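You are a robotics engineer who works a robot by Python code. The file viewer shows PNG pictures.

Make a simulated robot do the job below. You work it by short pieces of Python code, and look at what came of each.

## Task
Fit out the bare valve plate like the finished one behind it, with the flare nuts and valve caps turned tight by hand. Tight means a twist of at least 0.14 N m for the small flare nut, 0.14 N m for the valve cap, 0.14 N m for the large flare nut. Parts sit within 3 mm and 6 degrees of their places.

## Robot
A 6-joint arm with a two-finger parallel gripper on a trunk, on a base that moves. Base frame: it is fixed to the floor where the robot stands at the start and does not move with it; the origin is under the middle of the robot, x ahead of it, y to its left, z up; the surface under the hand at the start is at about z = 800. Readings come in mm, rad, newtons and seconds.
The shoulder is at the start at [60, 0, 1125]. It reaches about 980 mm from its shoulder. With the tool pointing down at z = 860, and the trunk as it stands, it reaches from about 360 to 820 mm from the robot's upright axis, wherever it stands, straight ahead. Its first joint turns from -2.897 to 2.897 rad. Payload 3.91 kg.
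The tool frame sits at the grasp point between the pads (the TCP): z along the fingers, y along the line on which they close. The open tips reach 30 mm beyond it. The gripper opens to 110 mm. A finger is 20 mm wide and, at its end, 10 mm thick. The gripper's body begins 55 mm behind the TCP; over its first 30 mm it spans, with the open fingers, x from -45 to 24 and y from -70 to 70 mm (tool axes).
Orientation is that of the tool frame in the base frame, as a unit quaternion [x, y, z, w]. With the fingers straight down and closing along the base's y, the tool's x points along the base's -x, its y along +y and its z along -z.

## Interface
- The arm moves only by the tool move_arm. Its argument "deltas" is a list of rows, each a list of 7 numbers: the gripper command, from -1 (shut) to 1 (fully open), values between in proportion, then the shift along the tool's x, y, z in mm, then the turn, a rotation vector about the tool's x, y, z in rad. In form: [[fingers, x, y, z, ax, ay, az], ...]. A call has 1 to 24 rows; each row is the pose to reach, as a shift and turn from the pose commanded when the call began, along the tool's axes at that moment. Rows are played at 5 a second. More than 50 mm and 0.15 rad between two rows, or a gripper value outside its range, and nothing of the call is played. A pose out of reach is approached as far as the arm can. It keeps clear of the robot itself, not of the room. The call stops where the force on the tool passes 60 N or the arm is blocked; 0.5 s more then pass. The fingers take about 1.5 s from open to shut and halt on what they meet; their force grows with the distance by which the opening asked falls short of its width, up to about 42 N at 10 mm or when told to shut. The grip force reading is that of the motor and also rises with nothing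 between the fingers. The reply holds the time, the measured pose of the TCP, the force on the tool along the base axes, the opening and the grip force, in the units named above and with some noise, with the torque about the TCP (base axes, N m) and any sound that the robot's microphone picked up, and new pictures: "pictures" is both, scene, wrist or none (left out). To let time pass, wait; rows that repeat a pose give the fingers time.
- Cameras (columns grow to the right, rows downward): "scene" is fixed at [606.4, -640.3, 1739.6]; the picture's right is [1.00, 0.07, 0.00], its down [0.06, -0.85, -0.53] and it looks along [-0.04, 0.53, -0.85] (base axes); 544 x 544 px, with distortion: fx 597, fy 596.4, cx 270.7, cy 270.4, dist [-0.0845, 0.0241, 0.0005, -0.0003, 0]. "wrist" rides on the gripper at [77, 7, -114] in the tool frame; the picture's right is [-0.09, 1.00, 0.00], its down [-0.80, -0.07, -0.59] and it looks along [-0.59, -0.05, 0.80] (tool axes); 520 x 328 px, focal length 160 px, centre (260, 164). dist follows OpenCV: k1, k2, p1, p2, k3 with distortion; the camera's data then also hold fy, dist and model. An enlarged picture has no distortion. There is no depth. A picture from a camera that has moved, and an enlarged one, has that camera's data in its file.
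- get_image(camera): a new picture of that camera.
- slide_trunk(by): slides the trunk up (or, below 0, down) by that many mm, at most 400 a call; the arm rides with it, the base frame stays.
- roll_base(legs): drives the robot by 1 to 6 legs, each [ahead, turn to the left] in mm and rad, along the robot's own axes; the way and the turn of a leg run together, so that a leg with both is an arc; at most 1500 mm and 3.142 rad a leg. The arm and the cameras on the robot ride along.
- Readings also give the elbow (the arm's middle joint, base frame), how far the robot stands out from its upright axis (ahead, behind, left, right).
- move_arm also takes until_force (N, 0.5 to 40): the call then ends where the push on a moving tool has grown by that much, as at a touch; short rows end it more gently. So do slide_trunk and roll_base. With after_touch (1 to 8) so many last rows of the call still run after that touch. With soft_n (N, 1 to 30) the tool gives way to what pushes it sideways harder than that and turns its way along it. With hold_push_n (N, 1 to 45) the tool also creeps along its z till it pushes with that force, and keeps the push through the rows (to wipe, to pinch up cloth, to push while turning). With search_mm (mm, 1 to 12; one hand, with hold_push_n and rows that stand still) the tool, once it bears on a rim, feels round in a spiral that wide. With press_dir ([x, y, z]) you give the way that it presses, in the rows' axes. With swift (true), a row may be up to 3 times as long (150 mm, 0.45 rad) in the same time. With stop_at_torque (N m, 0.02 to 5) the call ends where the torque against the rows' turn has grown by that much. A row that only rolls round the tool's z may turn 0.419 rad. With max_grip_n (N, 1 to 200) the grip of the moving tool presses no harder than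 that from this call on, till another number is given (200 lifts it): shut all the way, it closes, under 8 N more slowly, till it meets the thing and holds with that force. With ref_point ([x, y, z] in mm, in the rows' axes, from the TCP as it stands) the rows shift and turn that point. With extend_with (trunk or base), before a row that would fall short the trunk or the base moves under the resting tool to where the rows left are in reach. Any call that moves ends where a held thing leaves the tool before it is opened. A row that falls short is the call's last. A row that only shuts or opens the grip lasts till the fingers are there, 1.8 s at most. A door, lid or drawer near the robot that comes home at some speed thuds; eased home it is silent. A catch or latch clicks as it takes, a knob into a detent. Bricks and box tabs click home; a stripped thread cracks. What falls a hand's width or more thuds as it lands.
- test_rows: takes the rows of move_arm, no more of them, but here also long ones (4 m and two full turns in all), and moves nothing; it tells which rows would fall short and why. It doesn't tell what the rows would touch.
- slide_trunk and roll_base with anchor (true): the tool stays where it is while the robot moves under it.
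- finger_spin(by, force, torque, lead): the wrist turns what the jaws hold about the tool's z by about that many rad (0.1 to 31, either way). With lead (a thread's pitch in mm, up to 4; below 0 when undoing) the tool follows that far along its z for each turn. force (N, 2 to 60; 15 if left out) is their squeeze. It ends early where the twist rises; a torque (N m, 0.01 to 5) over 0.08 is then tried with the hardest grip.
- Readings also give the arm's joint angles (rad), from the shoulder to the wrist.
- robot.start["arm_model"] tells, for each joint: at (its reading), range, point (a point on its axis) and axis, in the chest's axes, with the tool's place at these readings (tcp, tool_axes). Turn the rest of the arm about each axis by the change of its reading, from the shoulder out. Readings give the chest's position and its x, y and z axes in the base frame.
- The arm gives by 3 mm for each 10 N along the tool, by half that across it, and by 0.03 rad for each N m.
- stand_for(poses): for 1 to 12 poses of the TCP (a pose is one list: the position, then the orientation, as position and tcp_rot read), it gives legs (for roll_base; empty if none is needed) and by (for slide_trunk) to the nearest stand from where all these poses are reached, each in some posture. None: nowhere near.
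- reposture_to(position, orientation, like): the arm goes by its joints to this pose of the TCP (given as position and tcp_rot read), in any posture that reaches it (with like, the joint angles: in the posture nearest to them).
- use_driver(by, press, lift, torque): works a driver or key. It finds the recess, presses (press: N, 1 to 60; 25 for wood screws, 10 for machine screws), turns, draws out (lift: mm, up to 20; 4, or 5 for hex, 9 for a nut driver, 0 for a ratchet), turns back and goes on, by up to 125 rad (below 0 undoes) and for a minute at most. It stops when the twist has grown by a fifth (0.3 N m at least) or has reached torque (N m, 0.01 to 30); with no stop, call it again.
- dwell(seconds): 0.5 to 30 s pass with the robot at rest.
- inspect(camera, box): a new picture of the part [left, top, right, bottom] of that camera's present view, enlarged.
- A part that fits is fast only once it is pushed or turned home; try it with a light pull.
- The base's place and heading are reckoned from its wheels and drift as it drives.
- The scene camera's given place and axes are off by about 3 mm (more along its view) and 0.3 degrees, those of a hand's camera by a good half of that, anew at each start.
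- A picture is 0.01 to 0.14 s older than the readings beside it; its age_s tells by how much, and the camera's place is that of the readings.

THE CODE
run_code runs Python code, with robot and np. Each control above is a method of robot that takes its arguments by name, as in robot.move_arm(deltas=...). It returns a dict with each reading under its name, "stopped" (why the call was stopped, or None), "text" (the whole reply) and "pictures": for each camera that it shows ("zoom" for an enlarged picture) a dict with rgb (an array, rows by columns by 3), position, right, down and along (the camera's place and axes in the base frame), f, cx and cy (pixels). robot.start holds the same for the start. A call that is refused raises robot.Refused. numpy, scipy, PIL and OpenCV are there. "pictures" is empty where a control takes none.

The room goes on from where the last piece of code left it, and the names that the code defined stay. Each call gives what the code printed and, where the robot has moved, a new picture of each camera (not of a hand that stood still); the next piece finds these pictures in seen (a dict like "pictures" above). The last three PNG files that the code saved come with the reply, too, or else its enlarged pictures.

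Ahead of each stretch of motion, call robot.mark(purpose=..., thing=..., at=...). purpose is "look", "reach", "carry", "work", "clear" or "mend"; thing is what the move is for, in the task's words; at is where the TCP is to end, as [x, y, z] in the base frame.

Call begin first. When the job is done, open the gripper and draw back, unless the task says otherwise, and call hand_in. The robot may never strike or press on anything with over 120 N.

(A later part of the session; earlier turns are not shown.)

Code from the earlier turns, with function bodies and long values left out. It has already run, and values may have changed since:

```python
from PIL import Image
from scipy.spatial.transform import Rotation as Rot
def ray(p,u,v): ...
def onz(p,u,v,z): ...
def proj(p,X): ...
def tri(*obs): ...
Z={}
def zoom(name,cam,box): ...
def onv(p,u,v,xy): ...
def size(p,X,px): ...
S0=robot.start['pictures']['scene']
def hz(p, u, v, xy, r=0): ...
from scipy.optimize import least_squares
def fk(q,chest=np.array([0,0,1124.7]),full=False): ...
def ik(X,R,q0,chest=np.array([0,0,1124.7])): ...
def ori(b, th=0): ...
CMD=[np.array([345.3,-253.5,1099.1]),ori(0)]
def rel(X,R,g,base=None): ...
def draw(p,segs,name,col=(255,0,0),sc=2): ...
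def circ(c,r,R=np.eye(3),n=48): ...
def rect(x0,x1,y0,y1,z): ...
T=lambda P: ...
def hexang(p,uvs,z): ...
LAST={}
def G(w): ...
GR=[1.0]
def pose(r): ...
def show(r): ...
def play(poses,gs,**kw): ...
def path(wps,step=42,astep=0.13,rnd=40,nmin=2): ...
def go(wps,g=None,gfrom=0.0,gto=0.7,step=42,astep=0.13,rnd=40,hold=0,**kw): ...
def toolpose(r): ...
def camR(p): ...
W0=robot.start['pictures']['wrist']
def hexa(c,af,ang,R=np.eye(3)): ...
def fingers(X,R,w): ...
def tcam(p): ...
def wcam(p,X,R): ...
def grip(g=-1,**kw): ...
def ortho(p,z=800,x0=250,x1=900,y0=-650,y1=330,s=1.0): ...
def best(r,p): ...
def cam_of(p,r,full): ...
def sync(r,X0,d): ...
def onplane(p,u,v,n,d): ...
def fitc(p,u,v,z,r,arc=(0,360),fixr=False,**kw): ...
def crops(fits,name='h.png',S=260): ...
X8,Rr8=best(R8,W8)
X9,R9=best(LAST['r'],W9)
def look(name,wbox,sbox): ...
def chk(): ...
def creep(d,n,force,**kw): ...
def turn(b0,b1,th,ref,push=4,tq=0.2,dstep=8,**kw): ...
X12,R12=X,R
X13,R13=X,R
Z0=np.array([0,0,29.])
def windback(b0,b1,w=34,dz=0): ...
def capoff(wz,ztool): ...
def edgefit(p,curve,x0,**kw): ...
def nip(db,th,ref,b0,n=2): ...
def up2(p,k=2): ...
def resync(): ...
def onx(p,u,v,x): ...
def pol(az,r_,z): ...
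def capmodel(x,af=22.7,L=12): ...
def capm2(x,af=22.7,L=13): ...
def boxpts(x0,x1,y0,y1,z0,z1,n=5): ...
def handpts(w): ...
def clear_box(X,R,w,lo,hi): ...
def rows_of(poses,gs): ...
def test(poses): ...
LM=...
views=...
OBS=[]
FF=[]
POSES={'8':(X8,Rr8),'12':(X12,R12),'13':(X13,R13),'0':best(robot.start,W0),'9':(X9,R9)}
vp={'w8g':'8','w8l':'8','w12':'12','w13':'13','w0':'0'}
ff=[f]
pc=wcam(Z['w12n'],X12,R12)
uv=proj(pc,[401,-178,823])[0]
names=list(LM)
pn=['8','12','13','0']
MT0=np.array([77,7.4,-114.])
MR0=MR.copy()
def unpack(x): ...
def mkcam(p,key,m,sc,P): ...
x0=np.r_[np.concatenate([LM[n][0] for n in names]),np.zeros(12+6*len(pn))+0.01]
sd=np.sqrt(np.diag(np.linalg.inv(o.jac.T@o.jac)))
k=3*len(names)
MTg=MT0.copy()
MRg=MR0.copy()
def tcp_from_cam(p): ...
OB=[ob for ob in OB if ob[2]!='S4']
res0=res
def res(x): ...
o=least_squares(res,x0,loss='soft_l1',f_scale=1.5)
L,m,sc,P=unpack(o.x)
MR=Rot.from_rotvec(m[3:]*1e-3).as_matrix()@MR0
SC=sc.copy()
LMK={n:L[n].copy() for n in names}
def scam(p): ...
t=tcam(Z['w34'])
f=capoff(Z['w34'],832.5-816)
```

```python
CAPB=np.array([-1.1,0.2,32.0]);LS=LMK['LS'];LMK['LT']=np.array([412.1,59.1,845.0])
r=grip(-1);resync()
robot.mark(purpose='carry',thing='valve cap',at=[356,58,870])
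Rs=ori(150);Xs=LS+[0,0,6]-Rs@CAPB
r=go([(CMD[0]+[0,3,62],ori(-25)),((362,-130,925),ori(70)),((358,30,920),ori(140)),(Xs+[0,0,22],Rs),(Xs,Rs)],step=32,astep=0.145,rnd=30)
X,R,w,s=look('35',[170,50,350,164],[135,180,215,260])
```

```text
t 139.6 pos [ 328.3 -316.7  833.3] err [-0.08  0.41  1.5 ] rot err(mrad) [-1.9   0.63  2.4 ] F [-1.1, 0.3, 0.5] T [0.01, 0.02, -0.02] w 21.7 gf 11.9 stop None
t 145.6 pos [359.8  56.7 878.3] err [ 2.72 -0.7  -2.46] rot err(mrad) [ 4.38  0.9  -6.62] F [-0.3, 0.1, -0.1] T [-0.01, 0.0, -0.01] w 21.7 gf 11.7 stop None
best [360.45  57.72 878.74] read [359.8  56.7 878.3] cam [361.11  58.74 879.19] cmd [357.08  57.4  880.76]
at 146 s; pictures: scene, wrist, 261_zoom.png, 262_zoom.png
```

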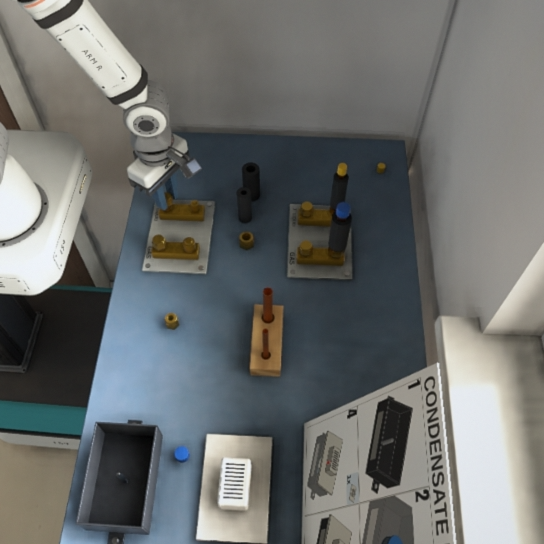

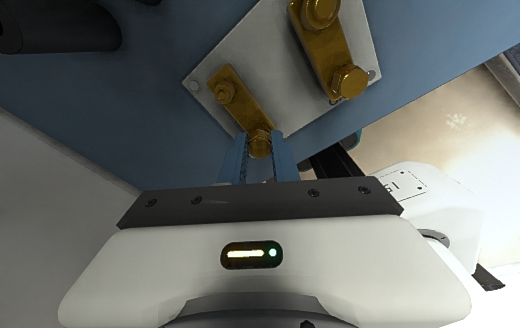

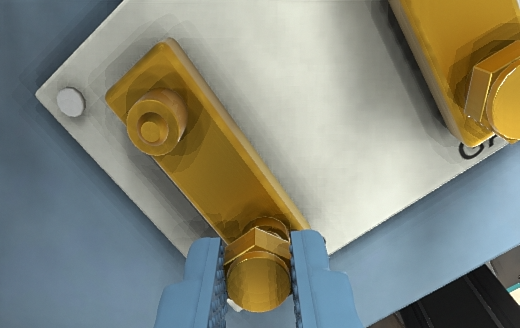

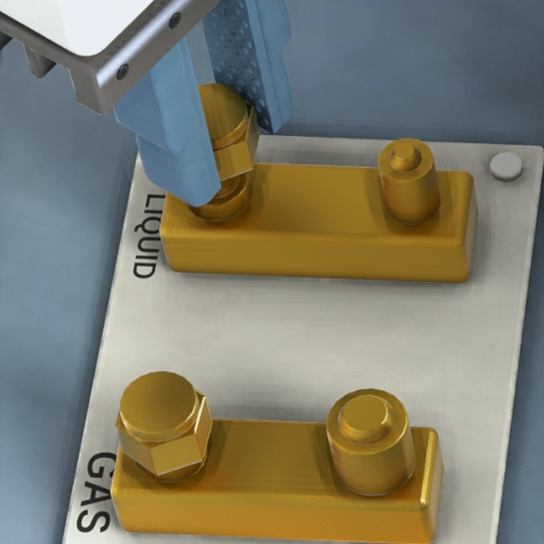

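```python
LR=dict(LT=7.9,GT=10.8,GC=10.7,LC=10.7,S1=5.2,S2=5.2)
LMK['GC']=np.array([357.9,-32.3,849.5]);LMK['LC']=np.array([356.0,57.8,849.5])
def zoom_at(Xp,W,half=22):
    uv=proj(W,Xp)[0];h=half*328/520
    u=np.clip(uv[0],half,520-half);v=np.clip(uv[1],h,328-h)
    return robot.inspect(camera='wrist',box=[int(u-half),int(v-h),int(u+half),int(v+h)])['pictures']['zoom']
def locate(lms,extra=(),name='h.png'):
    W=robot.get_image(camera='wrist')['pictures']['wrist'];X,R=best(LAST['r'],W);Wc=wcam(W,X,R);ob=[];fs=[]
    for n in lms:
        c=LMK[n];p=zoom_at(c,Wc,44);pc=wcam(p,X,R);uv=proj(pc,c)[0]
        arc=(0,360)
        if n in('GC','LC'):
            a=np.degrees(np.arctan2(*(c-pc['position'])[[1,0]]));arc=(a-85,a+85)
        f=fitc(pc,*uv,c[2],LR[n],arc=arc,fixr=True,win=(10,6,3,2));fs.append(f);ob.append((p,c,f['uv']));print(n,f['c']-c,round(f['e'],2))
    def rs(x):
        X_=X+x[:3];R_=Rot.from_rotvec(x[3:]*1e-3).as_matrix()@R
        return np.r_[np.concatenate([(proj(wcam(p,X_,R_),c)[0]-uv)/1.2 for p,c,uv in ob]),x[:3]/0.8,x[3:5]/2,x[5]/5]
    o=least_squares(rs,np.full(6,.01),loss='soft_l1',f_scale=2);print('pose corr',o.x,'res',o.fun[:-6]*1.2)
    crops(fs+list(extra),name);return X+o.x[:3],Rot.from_rotvec(o.x[3:]*1e-3).as_matrix()@R
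X,R=locate(['LT','GT','GC']);cb=X+R@CAPB;print('cap bottom',cb,'offset',cb-LS)
a=draw(wcam(Z['w35'],X,R),[hexa(cb,22,150),circ(LS*[1,1,0]+[0,0,833.5],10),circ(LS*[1,1,0]+[0,0,825],10)],None,sc=3)[500:984,400:1200]
b=draw(scam(Z['s35']),[hexa(cb,22,150),circ(LS*[1,1,0]+[0,0,833.5],10),circ(LMK['LT'],7.9)],None,sc=3)[200:750,450:1350][:,:800]
Image.fromarray(np.vstack([a,b])).save('A.png')
```

```text
LT [ 0.55 -0.32  0.  ] 0.24
GT [ 0.59 -0.49  0.  ] 0.5
GC [ 0.59 -0.64  0.  ] 0.46
pose corr [-0.51  0.5  -0.21  0.04  0.07 -1.41] res [ 0.48  0.09 -0.1  -0.41 -0.35  0.56]
cap bottom [358.89  58.75 846.54] offset [2.86 0.97 3.78]
at 146 s; pictures: h.png, A.png
```

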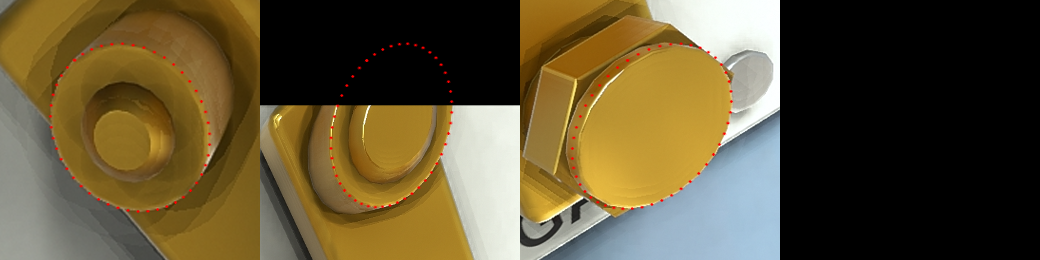

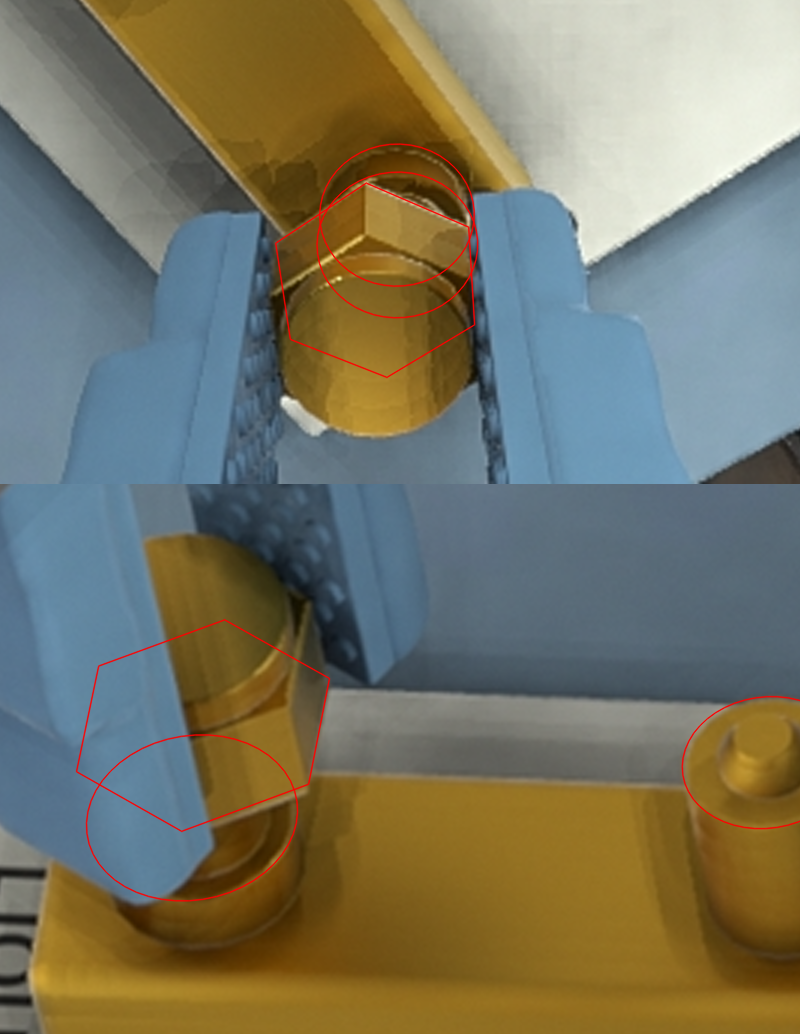

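```python
CMD[0]=X.copy()
r=go([(CMD[0]+[-2.8,-0.7,-2.0],Rs)],step=16)
X,R=locate(['LT','GC']);cb=X+R@CAPB;print('offset',cb-LS)
d=(LS-cb)*[1,1,0]
if np.linalg.norm(d)>0.7: r=play([(CMD[0]+d*.8,Rs)],[-1])
r=creep([0,0,-1.0],12,4.0)
X,R=locate(['LT','GC']);cb=X+R@CAPB;print('offset',cb-LS)
zoom('s36','scene',[135,180,215,260]);
```

```text
t 146.2 pos [357.1  55.3 876.8] err [-0.04 -2.22  0.27] rot err(mrad) [ 5.79 -1.55 -8.55] F [-0.4, -0.2, -0.4] T [0.0, -0.02, 0.01] w 21.7 gf 11.2 stop None
LT [-0.59 -0.79  0.  ] 0.49
GC [-0.18 -0.34  0.  ] 0.46
pose corr [ 0.56  0.57  0.66 -0.1  -0.2  -0.73] res [-0.46 -0.09  0.19  0.17]
offset [ 0.71 -0.44  3.35]
t 148.1 pos [355.5  55.5 876.8] err [-1.07 -2.38  0.  ] rot err(mrad) [ 5.28 -3.48 -8.55] F [1.6, 0.0, 0.1] T [0.0, -0.05, 0.02] w 21.7 gf 11.8 stop stopped in row 4: the force on the tool changed by as much as was asked; the commanded pose now lies on the row's line, as far along as the tool got
went [0.   0.   0.27]
LT [-0.13 -0.07  0.  ] 0.3
GC [-0.1  -0.14  0.  ] 0.53
pose corr [ 0.11  0.12 -0.06  0.03 -0.01 -0.42] res [-0.01 -0.06 -0.03  0.03]
offset [-0.55 -0.77  1.82]
at 148 s; pictures: scene, wrist, h.png
```

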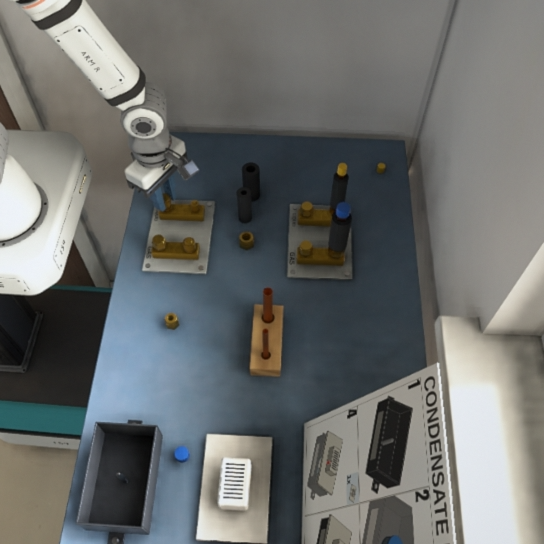

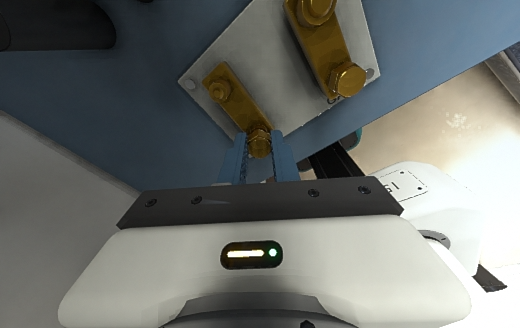

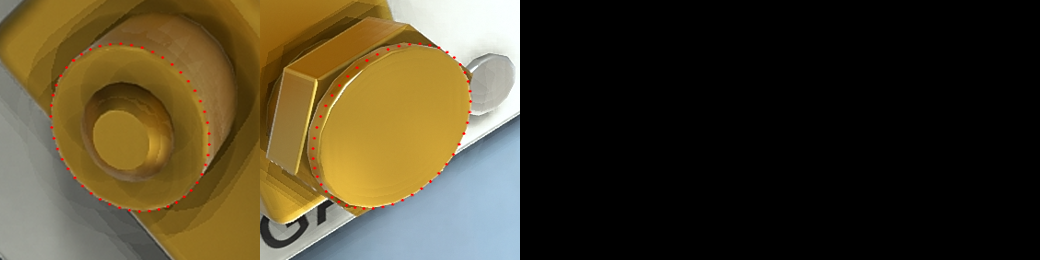

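```python
r=play([(CMD[0]+[0.55,0.8,0],Rs)],[-1])
r=creep([0,0,-1.0],11,4.0)
X,R=locate(['LT','GC']);cb=X+R@CAPB;print('offset',cb-LS)
zoom('s36','scene',[135,180,215,260]);
```

```text
t 149.7 pos [356.2  56.1 875.6] err [-0.92 -2.58  0.  ] rot err(mrad) [ 4.38  0.9  -8.55] F [0.2, 0.0, 1.6] T [-0.01, 0.03, 0.05] w 21.7 gf 11.7 stop stopped in row 3: the force on the tool changed by as much as was asked; the commanded pose now lies on the row's line, as far along as the tool got
went [ 0.   0.  -1.2]
LT [ 0.56 -0.29  0.  ] 0.35
GC [1.08 0.05 0.  ] 0.45
pose corr [-0.55  0.19  0.64 -0.21  0.03 -2.24] res [-0.18  0.01  0.21  0.22]
offset [-0.77  0.47  2.02]
at 150 s; pictures: scene, wrist, h.png
```

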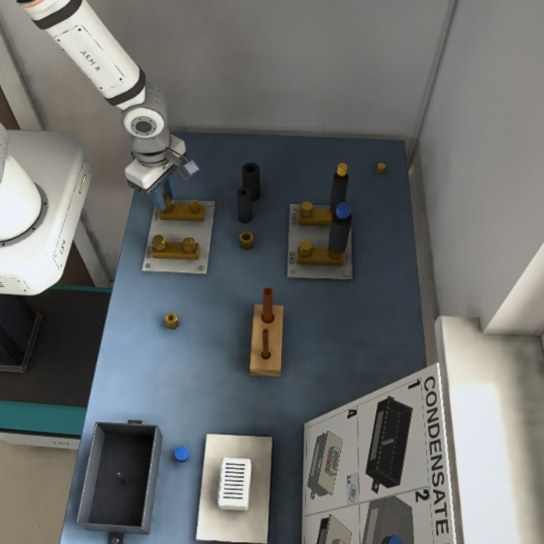

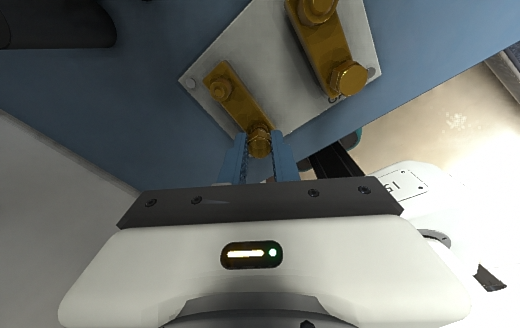

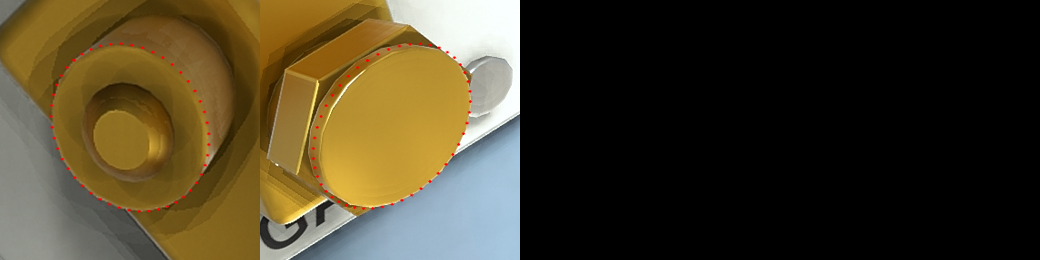

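```python
zoom('w37','wrist',[232,108,288,143]);zoom('s37','scene',[150,192,186,228])
cb0=np.array([LS[0],LS[1],842.9])
a=draw(wcam(Z['w37'],X,R),[hexa(cb,22,150),circ(LS*[1,1,0]+[0,0,833.5],9.8),circ(LS*[1,1,0]+[0,0,825],9.8)],None,sc=2)
b=draw(scam(Z['s37']),[hexa(cb0,22,150),circ(LS*[1,1,0]+[0,0,833.5],9.8),circ(LS*[1,1,0]+[0,0,825],9.8)],None,sc=2)[150:900,:1040]
Image.fromarray(np.vstack([a,b])).save('A.png')
```

```text
at 150 s; pictures: A.png
```

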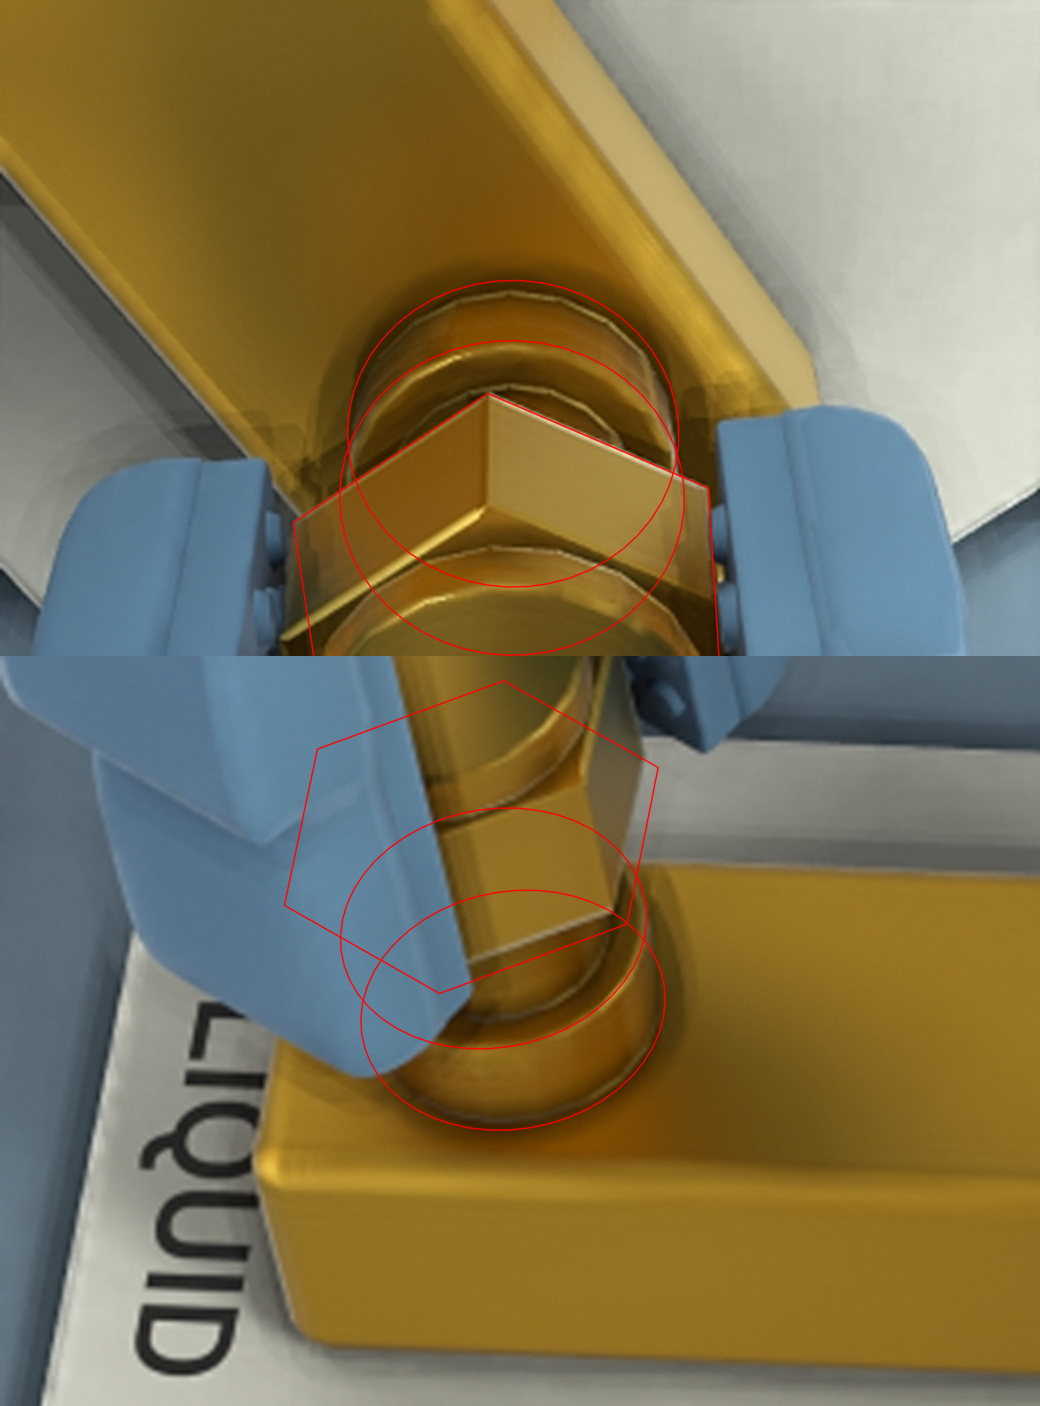

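```python
r=play([(CMD[0]+[1.0,-0.55,0.3],Rs)],[-1])
X0=CMD[0].copy()
r=play([(CMD[0].copy(),Rs)]*3,[-1]*3,hold_push_n=5,search_mm=2);print(r['text'])
X,R=locate(['LT','GC']);cb=X+R@CAPB;print('offset',cb-LS)
zoom('s36','scene',[135,180,215,260]);
```

```text
time_s: 155.0
position: [358.6, 56.0, 871.2]
tcp_rot: [0.965, -0.263, -0.004, -0.002]
wrist_force: [-1.1, 0.3, 1.0]
mean force: [-0.13, -0.48, 3.8]
ft_torque: [0.09, 0.01, 0.04]
grip_width: 21.7
grip_force: 11.7
joint angles: [-0.183, 0.234, 0.0, 2.52, 0.016, 0.394, -2.443]
elbow: [189.6, 26.1, 1403.8]
joints allow a turn about the tool's z of: [5.411, -0.524]
the tool went since the first touch: [0.2, -0.9, -4.7]
trunk travel left (down, up): [-449.0, 161.0]
robot x, y, heading: [0.0, 1.5, 0.002]
stands out: [449.0, 260.0, 263.0, 263.0]
chest position: [-0.0, -0.5, 1024.5]
chest axes: [[1.0, 0.0001, 0.0], [-0.0001, 1.0, -0.0001], [0.0, 0.0001, 1.0]]
stopped in row 3: it sank and bears again, or is held from two sides; the commanded pose is now the measured one
LT [ 0.65 -0.37  0.  ] 0.35
GC [ 1.03 -0.42  0.  ] 0.44
pose corr [-0.65  0.47  0.17 -0.05  0.09 -2.9 ] res [-0.02 -0.04  0.01  0.24]
offset [ 0.35 -0.24 -3.11]
at 155 s; pictures: scene, wrist, h.png
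```

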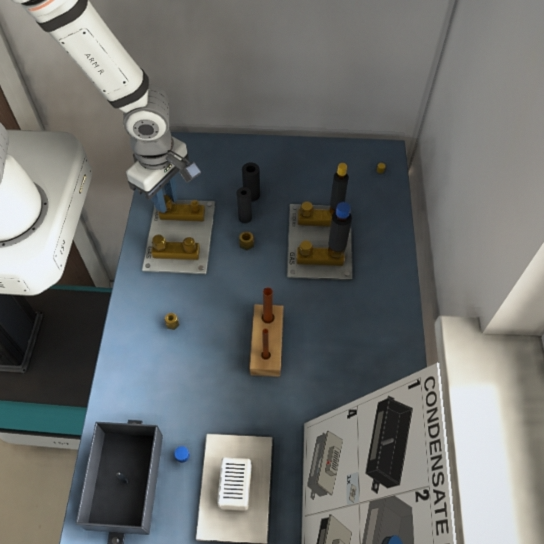

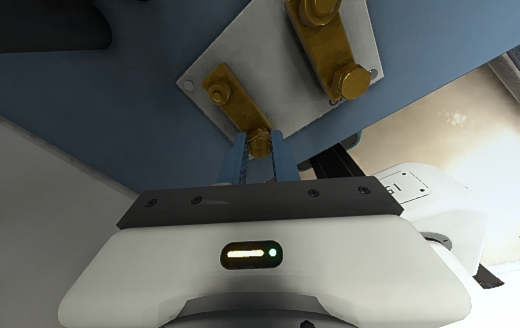

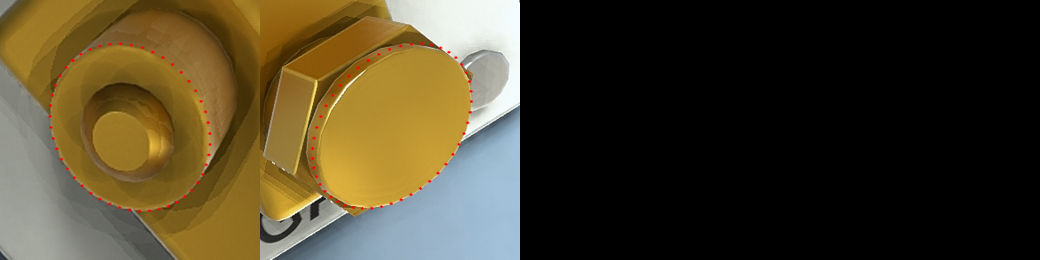

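```python
robot.mark(purpose='work',thing='valve cap',at=[356,58,866])
CMD[0],CMD[1]=X.copy(),R.copy();b0=np.degrees(np.arctan2(R[1,1],R[0,1]))-90+360;print(b0)
r,bb=turn(b0,-30,0,CAPB,push=3,tq=0.2,dstep=7.6)
r,bb=turn(-30,-150,0,CAPB,push=3,tq=0.2,dstep=8.2) if not r['stopped'] else (r,bb)
if not r['stopped']:
    r=windback(-150,150,dz=0.5)
    X,R,w,s=look('38',[222,118,302,168],[135,180,195,240])
    s=scam(s);uv=proj(s,[LS[0],LS[1],852.5])[0];f=fitc(s,*uv,852.5,10.6,arc=(0,180),fixr=True,win=(8,4,2));zt=onv(s,*f['uv'],LS[:2])[2];print('cap top',zt)
    f2=capoff(Z['w38'],X[2]-zt);print(f2['c'],R@f2['c']);crops([f,f2])
```

```text
149.56195774772175
t 160.3 pos [355.1  58.4 869.6] err [-0.22  0.48  0.  ] rot err(mrad) [1.04 3.87 3.55] F [-2.7, 3.0, 0.9] T [0.03, 0.03, 0.02] w 21.7 gf 11.4 stop None
b -29.8 axis point [356.03  58.06 837.6 ] Tz about axis 0.018
t 163.8 pos [357.1  57.6 869.6] err [-0.13 -0.66 -0.  ] rot err(mrad) [ 1.41  2.45 -3.55] F [-0.3, 3.4, 4.6] T [0.19, 0.0, 0.01] w 21.7 gf 11.7 stop None
b -150.2 axis point [356.17  56.93 837.6 ] Tz about axis 0.013
t 168.2 pos [358.3  57.7 870. ] err [ 1.07 -0.56 -0.1 ] rot err(mrad) [0.   0.   4.07] F [0.2, 0.5, 0.2] T [0.01, -0.01, -0.03] w 33.5 gf 0.1 stop None
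best [358.15  58.58 869.94] read [358.3  57.7 870. ] cam [358.    59.45 869.88] cmd [357.23  58.26 870.1 ]
cap top 852.9662464820377
[-1.38  1.72 16.97] [ -2.07  -0.82 -16.97]
at 168 s; pictures: scene, wrist, h.png
```

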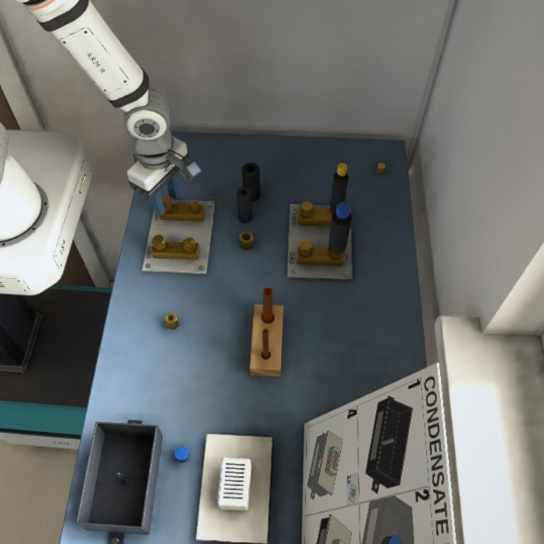

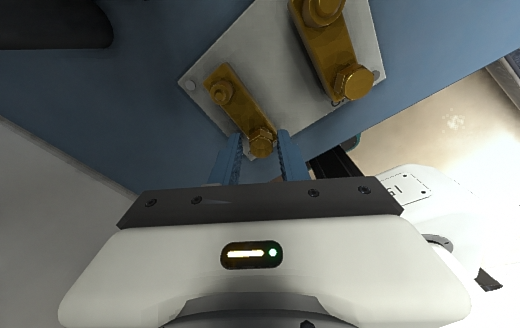

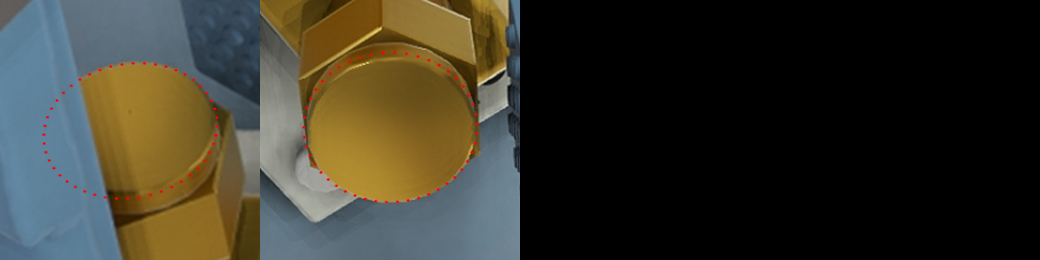

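```python
def regrip(dxy,gn=16):
    X_=CMD[0]+np.array([dxy[0],dxy[1],dxy[2] if len(dxy)>2 else 0])
    r=play([(X_,CMD[1]),(X_,CMD[1])],[GR[0],-1],max_grip_n=gn);show(r);return r
def recentre(name,zt):
    X,R,w,s=look(name,[222,118,302,168],None);f2=capoff(Z['w'+name],X[2]-zt);d=R@f2['c'];print('cap offset',d);return np.clip(d[:2],-2,2)
regrip([-2.0,-0.8,-1.0])
r,bb=turn(150,-150,0,Z0,push=3,tq=0.2,dstep=12.6)
if not r['stopped']:
    windback(-150,150,dz=0.3);regrip(recentre('39',851.7))
    r,bb=turn(150,-150,0,Z0,push=3,tq=0.2,dstep=12.6)
if not r['stopped']:
    windback(-150,90,dz=0.3);d=recentre('40',850.4)
    s=scam(zoom('s40','scene',[135,180,195,240]));uv=proj(s,[LS[0],LS[1],850.5])[0];f=fitc(s,*uv,850.5,10.6,arc=(0,180),fixr=True,win=(8,4,2));print('cap top',onv(s,*f['uv'],LS[:2])[2])
```

```text
t 169.5 pos [355.7  57.5 868. ] err [ 0.47  0.04 -1.1 ] rot err(mrad) [ 0.    0.   -0.31] F [2.1, 3.3, 0.9] T [0.03, 0.03, -0.02] w 21.5 gf 14.7 stop None
t 174.8 pos [356.   58.8 866.8] err [ 0.77  1.34 -0.  ] rot err(mrad) [ 2.45 -1.41  4.69] F [1.5, 3.9, 0.1] T [0.01, -0.01, 0.03] w 21.5 gf 14.8 stop None
b -149.7 axis point [356.04  58.87 837.8 ] Tz about axis 0.03
t 179.2 pos [355.5  56.5 866.9] err [ 0.27 -0.96 -0.2 ] rot err(mrad) [-4.76  5.42 -0.31] F [-0.6, 0.1, 0.3] T [0.0, 0.0, 0.0] w 34.5 gf 0.0 stop None
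best [355.9   57.67 866.78] read [355.5  56.5 866.9] cam [356.29  58.84 866.66] cmd [355.23  57.46 867.1 ]
cap offset [  0.47   1.12 -15.09]
t 180.6 pos [357.1  56.5 868.3] err [ 1.4  -2.09  1.2 ] rot err(mrad) [ 0.52  1.93 -0.31] F [1.9, 0.3, 1.1] T [-0.02, -0.03, -0.02] w 21.5 gf 15.5 stop None
t 185.9 pos [356.3  57.8 865.4] err [ 0.6  -0.79 -0.  ] rot err(mrad) [ 2.45 -1.41 -1.62] F [3.5, 4.0, 4.0] T [0.03, 0.02, 0.03] w 21.5 gf 15.6 stop None
b -150.1 axis point [356.34  57.87 836.4 ] Tz about axis 0.03
t 189.9 pos [354.9  55.8 863.9] err [-0.8  -2.79 -1.8 ] rot err(mrad) [1.41 7.07 5.66] F [-1.5, -0.4, 0.2] T [-0.05, -0.01, 0.01] w 34.6 gf 0.1 stop None
best [356.    56.54 864.48] read [354.9  55.8 863.9] cam [357.1   57.28 865.06] cmd [355.7   58.59 865.7 ]
cap offset [ -0.16   0.   -14.08]
cap top 850.4669383627585
at 190 s; pictures: scene, wrist, 308_zoom.png, 314_zoom.png, 315_zoom.png
```

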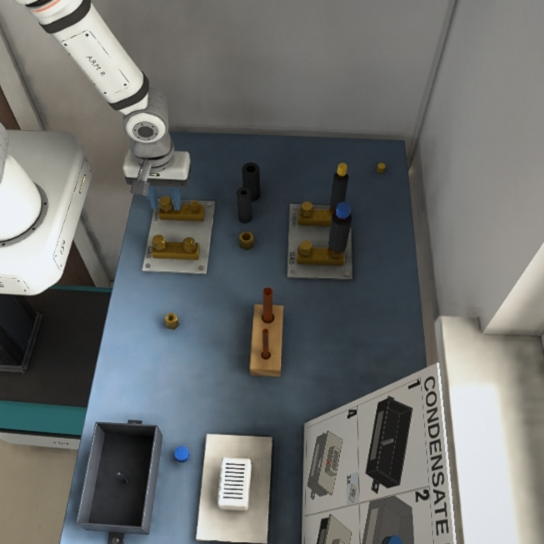

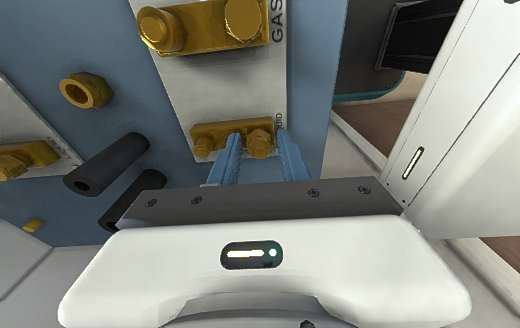

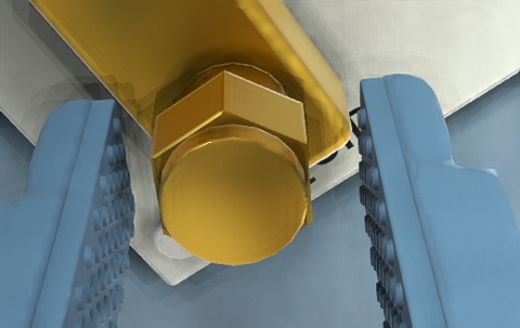

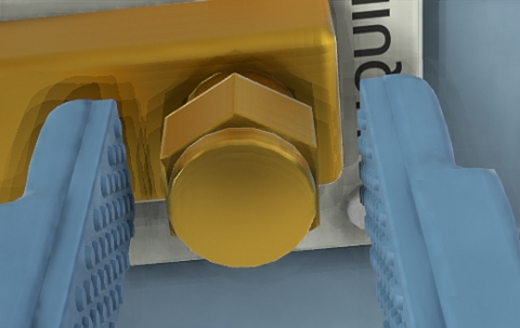

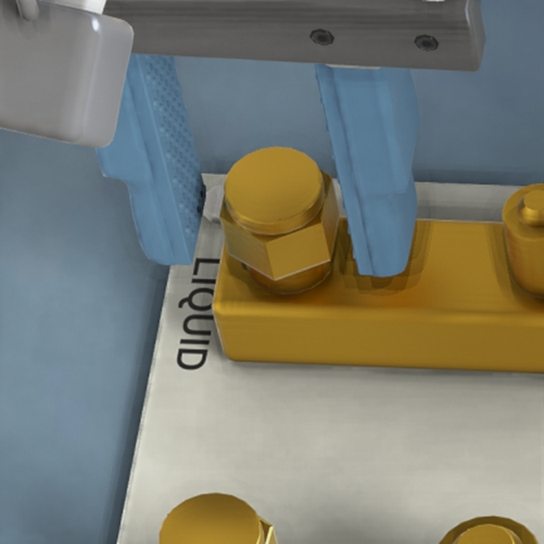

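```python
regrip([0,0.2],gn=20)
r,bb=turn(90,-100,0,Z0,push=3,tq=0.15,dstep=8);print(r['stopped'])
if r['stopped']:
    CMD[0]=pose(r)[0]
    for i in range(4):
        r,bb,Tz=nip(4 if i==0 else 2.5,0,Z0,bb)
        if Tz>0.21: break
```

```text
t 191.7 pos [357.3  56.3 863.8] err [ 1.6  -2.49 -1.9 ] rot err(mrad) [0.   5.66 2.83] F [0.0, 0.4, 0.9] T [-0.01, -0.01, 0.0] w 21.2 gf 20.7 stop None
t 196.8 pos [356.8  57.8 862.7] err [ 1.1  -0.99 -0.  ] rot err(mrad) [ 4.07  1.84 -0.  ] F [0.7, 0.8, 0.2] T [0.01, -0.01, -0.16] w 21.2 gf 19.9 stop stopped in row 23: the torque grew by the amount asked; the commanded pose is now the measured one
b -78.2 axis point [356.75  57.92 833.7 ] Tz about axis -0.16
stopped in row 23: the torque grew by the amount asked; the commanded pose is now the measured one
t 197.5 pos [356.8  57.8 862.7] err [0. 0. 0.] rot err(mrad) [ 3.01 -2.63 11.67] F [-0.5, -0.7, 0.2] T [0.02, 0.0, 0.21] w 21.2 gf 19.8 stop None
b -81.6 Tz about axis 0.21
at 197 s; pictures: scene, wrist
```

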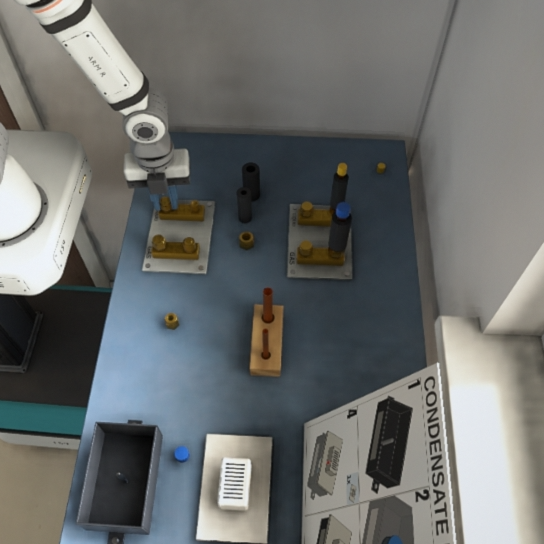

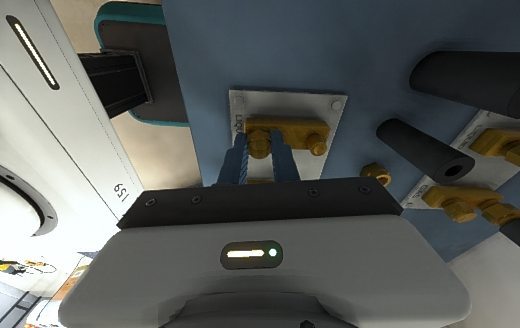

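```python
r,bb,Tz=nip(2,0,Z0,bb)
robot.mark(purpose='clear',thing='valve cap',at=[357,58,930])
r=play([(CMD[0].copy(),CMD[1])],[G(34)]);resync()
sp=scam(Z['s_pipe']);h=onz(sp,265,423,830.5);SPT=onv(sp,262,278,h[:2]);h2=onz(sp,278,197,830.5);LPT=onv(sp,277,39,h2[:2]);print(SPT,LPT)
robot.mark(purpose='reach',thing='small pipe',at=[float(SPT[0]),float(SPT[1]),915])
r=go([(CMD[0]+[2,-3,75],ori(-78)),((480,-130,1000),ori(-35)),((SPT[0]-8,SPT[1]+6,1000),ori(0)),((SPT[0],SPT[1],975),ori(0))],g=G(32),rnd=45)
X,R,w,s=look('41',[215,70,375,171],[222,270,312,360])
```

```text
t 198.3 pos [356.9  57.7 862.7] err [ 0.1 -0.1  0. ] rot err(mrad) [ 5.65  0.28 12.52] F [0.5, 2.8, 1.0] T [0.02, 0.0, 0.22] w 21.2 gf 19.6 stop None
b -83.5 Tz about axis 0.22
[ 569.77 -238.9   920.1 ] [ 568.69 -169.17  920.37]
t 202.3 pos [ 572.  -239.9  976.3] err [ 2.23 -1.    1.3 ] rot err(mrad) [-2.  0.  2.] F [-0.4, 0.6, 0.4] T [-0.02, -0.03, 0.0] w 32.4 gf 0.0 stop None
best [ 572.6 -239.   976.7] read [ 572.  -239.9  976.3] cam [ 573.2  -238.09  977.1 ] cmd [ 569.77 -238.9   975.  ]
at 202 s; pictures: scene, wrist, 326_zoom.png, 327_zoom.png
```

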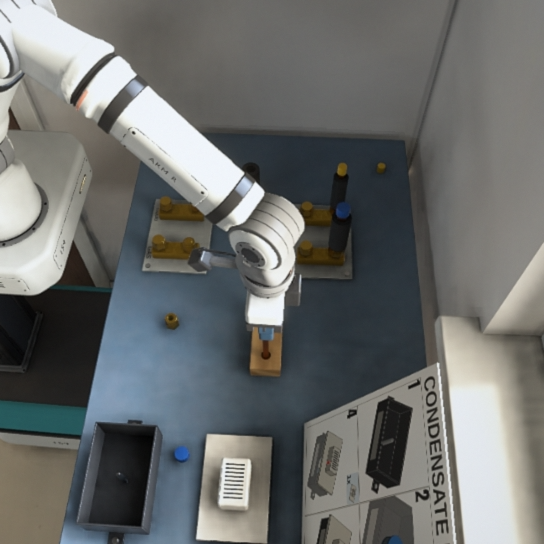

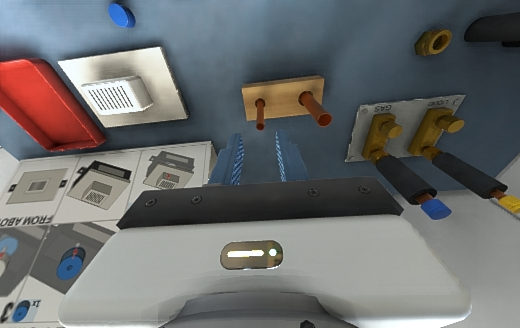

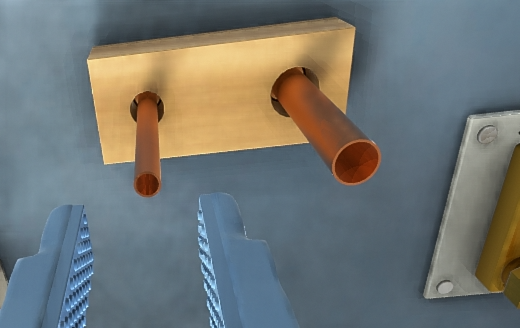

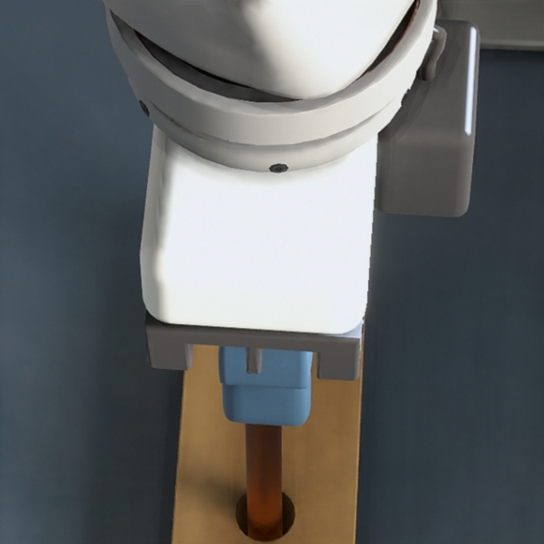

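```python
X41,R41=X,R
wa=wcam(zoom('w41a','wrist',[230,92,290,135]),X,R);wb_=wcam(zoom('w41b','wrist',[285,85,345,130]),X,R)
F=[]
for nm,pw,c,rr,uvs in(('s top',wa,SPT,4.7,(262,278)),('l top',wb_,LPT,7.9,(277,39))):
    uv=proj(pw,onz(w,*( (147,184) if nm[0]=='s' else (357,162)),920.3))[0]
    f1_=fitc(pw,*uv,920.3,rr,win=(4,2,1.5));f2_=fitc(sp,*uvs,920.3,rr,win=(3,2,1.5));F+=[f1_,f2_]
    print(nm,f1_['c'],f1_['r'],f2_['c'],f2_['r'],tri((pw,*f1_['uv']),(sp,*f2_['uv'])))
print('holes',tri((w,147,108),(sp,265,423)),tri((w,295,92),(sp,278,197)))
crops(F)
```

```text
s top [ 569.62 -237.83  920.3 ] 4.73209041047652 [ 569.74 -239.    920.3 ] 4.711871720188274 (array([ 569.93, -238.08,  918.97]), [0.32, 0.32])
l top [ 567.96 -167.95  920.3 ] 7.896609534611734 [ 568.43 -169.23  920.3 ] 7.853085120407627 (array([ 568.52, -167.67,  918.44]), [0.44, 0.44])
holes (array([ 569.99, -238.17,  829.03]), [0.1, 0.1]) (array([ 568.78, -167.58,  828.03]), [0.35, 0.35])
at 202 s; pictures: h.png
```

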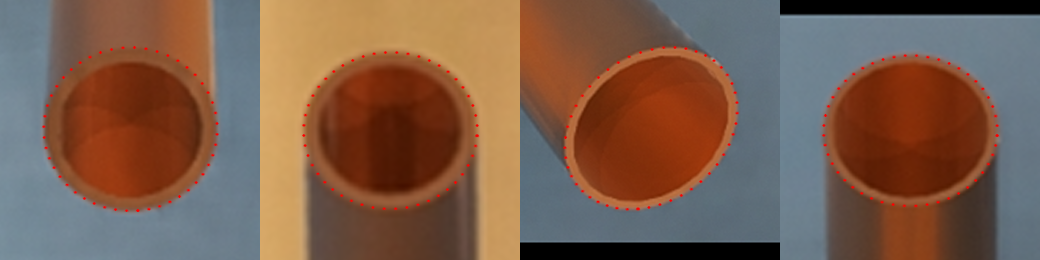

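```python
CMD[0],CMD[1]=X.copy(),R.copy()
r=go([(np.array([569.9,-238.1,945]),ori(0)),(np.array([569.9,-238.1,914]),ori(0))],g=G(22),step=22,rnd=15)
X,R,w,s=look('42',[222,100,302,195],None)
t=tcam(Z['w42']);uv=proj(t,[0,0,X[2]-919])[0];f=fitc(t,*uv,X[2]-919,4.73,fixr=True,win=(14,8,4,2));print('pipe top in tool',f['c'])
crops([f])
```

```text
t 203.9 pos [ 566.3 -237.9  912.1] err [-3.6  0.2 -1.9] rot err(mrad) [4. 0. 0.] F [-0.4, -0.4, 0.0] T [0.04, 0.01, 0.01] w 22.2 gf 0.0 stop None
best [ 566.78 -237.66  913.31] read [ 566.3 -237.9  912.1] cam [ 567.27 -237.42  914.52] cmd [ 569.9 -238.1  914. ]
pipe top in tool [-3.1  -0.59 -5.69]
at 204 s; pictures: scene, wrist, h.png
```

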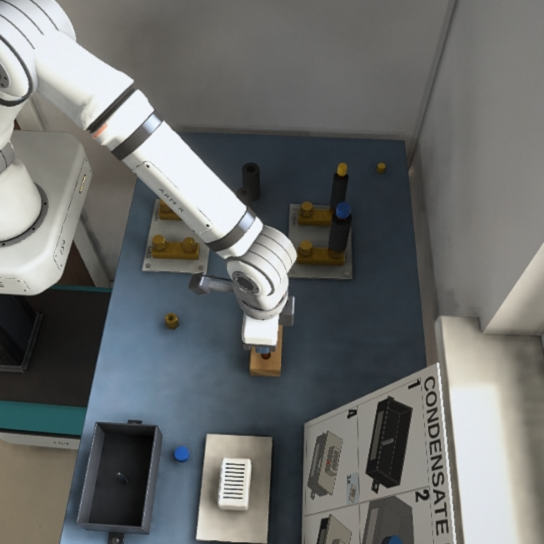

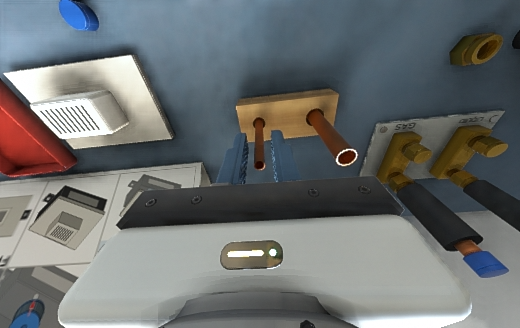

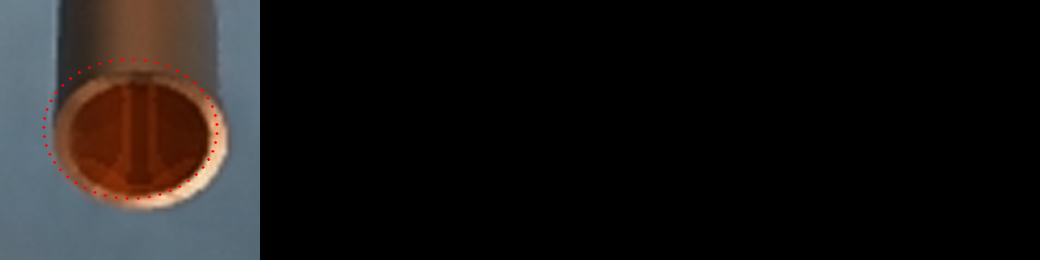

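```python
X_=CMD[0]+[3.0,-0.2,0]
r=play([(X_,ori(0))]*2,[GR[0],-1],max_grip_n=13);show(r)
X,R,w,s=look('43',[222,100,302,195],None)
t=tcam(Z['w43']);uv=proj(t,[0,0,X[2]-919])[0];f=fitc(t,*uv,X[2]-919,4.73,fixr=True,win=(14,8,4,2));print('pipe top in tool',f['c'])
zoom('w43b','wrist',[235,140,285,185]);
```

```text
t 205.2 pos [ 570.6 -238.7  912.6] err [-2.3 -0.4 -1.4] rot err(mrad) [ 4.  2. -2.] F [-0.3, 0.7, 0.0] T [0.0, 0.0, -0.03] w 8.7 gf 17.1 stop None
best [ 570.53 -237.79  913.09] read [ 570.6 -238.7  912.6] cam [ 570.45 -236.88  913.57] cmd [ 572.9 -238.3  914. ]
pipe top in tool [-0.09  0.13 -5.91]
at 205 s; pictures: scene, wrist, 337_zoom.png, 338_zoom.png
```

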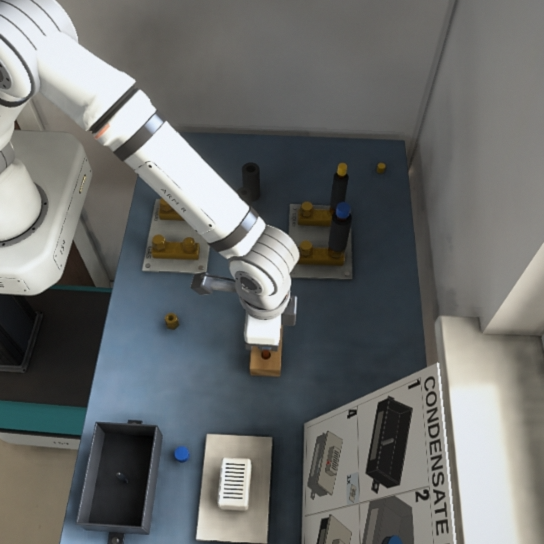

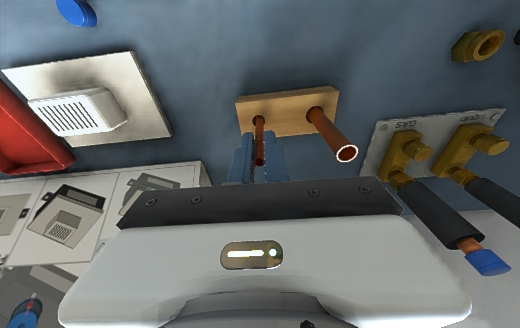

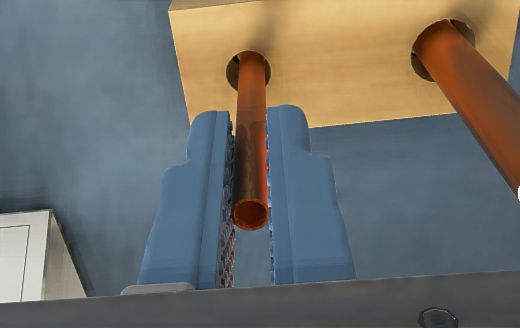

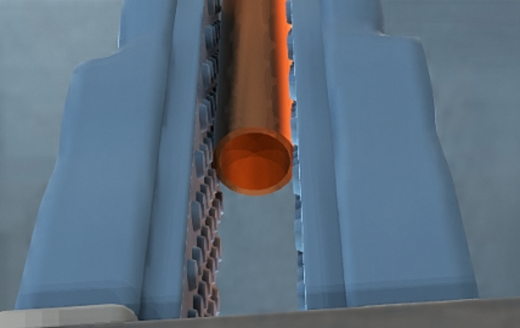

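```python
LT=LMK['LT'];robot.mark(purpose='carry',thing='small pipe',at=[412,59,956])
X0=CMD[0].copy();off=CMD[0]-X
ps=[(X0+[0,0,dz],ori(0)) for dz in(3,9,17,27,39)]
CMD[0]=ps[-1][0].copy()
ps2=path([(X0+[0,0,80],ori(0)),(np.array([490,-175,1000.]),ori(0)),(np.array([420,25,995.]),ori(0)),(np.array([LT[0],LT[1],977])+off*.5,ori(0))],step=34,rnd=35)
CMD[0]=X0;print(len(ps+ps2))
r=play(ps+ps2,[-1]*len(ps+ps2));show(r)
X,R,w,s=look('44',[215,70,305,127],[150,150,250,250])
```

```text
18
t 209.2 pos [410.7  58.2 976.9] err [-2.59 -0.64 -0.56] rot err(mrad) [ 4.  2. -2.] F [-0.1, 0.5, -0.5] T [0.01, 0.0, 0.02] w 8.6 gf 17.2 stop None
best [410.66  58.84 977.75] read [410.7  58.2 976.9] cam [410.62  59.49 978.6 ] cmd [413.29  58.84 977.46]
at 209 s; pictures: scene, wrist, 342_zoom.png, 343_zoom.png
```

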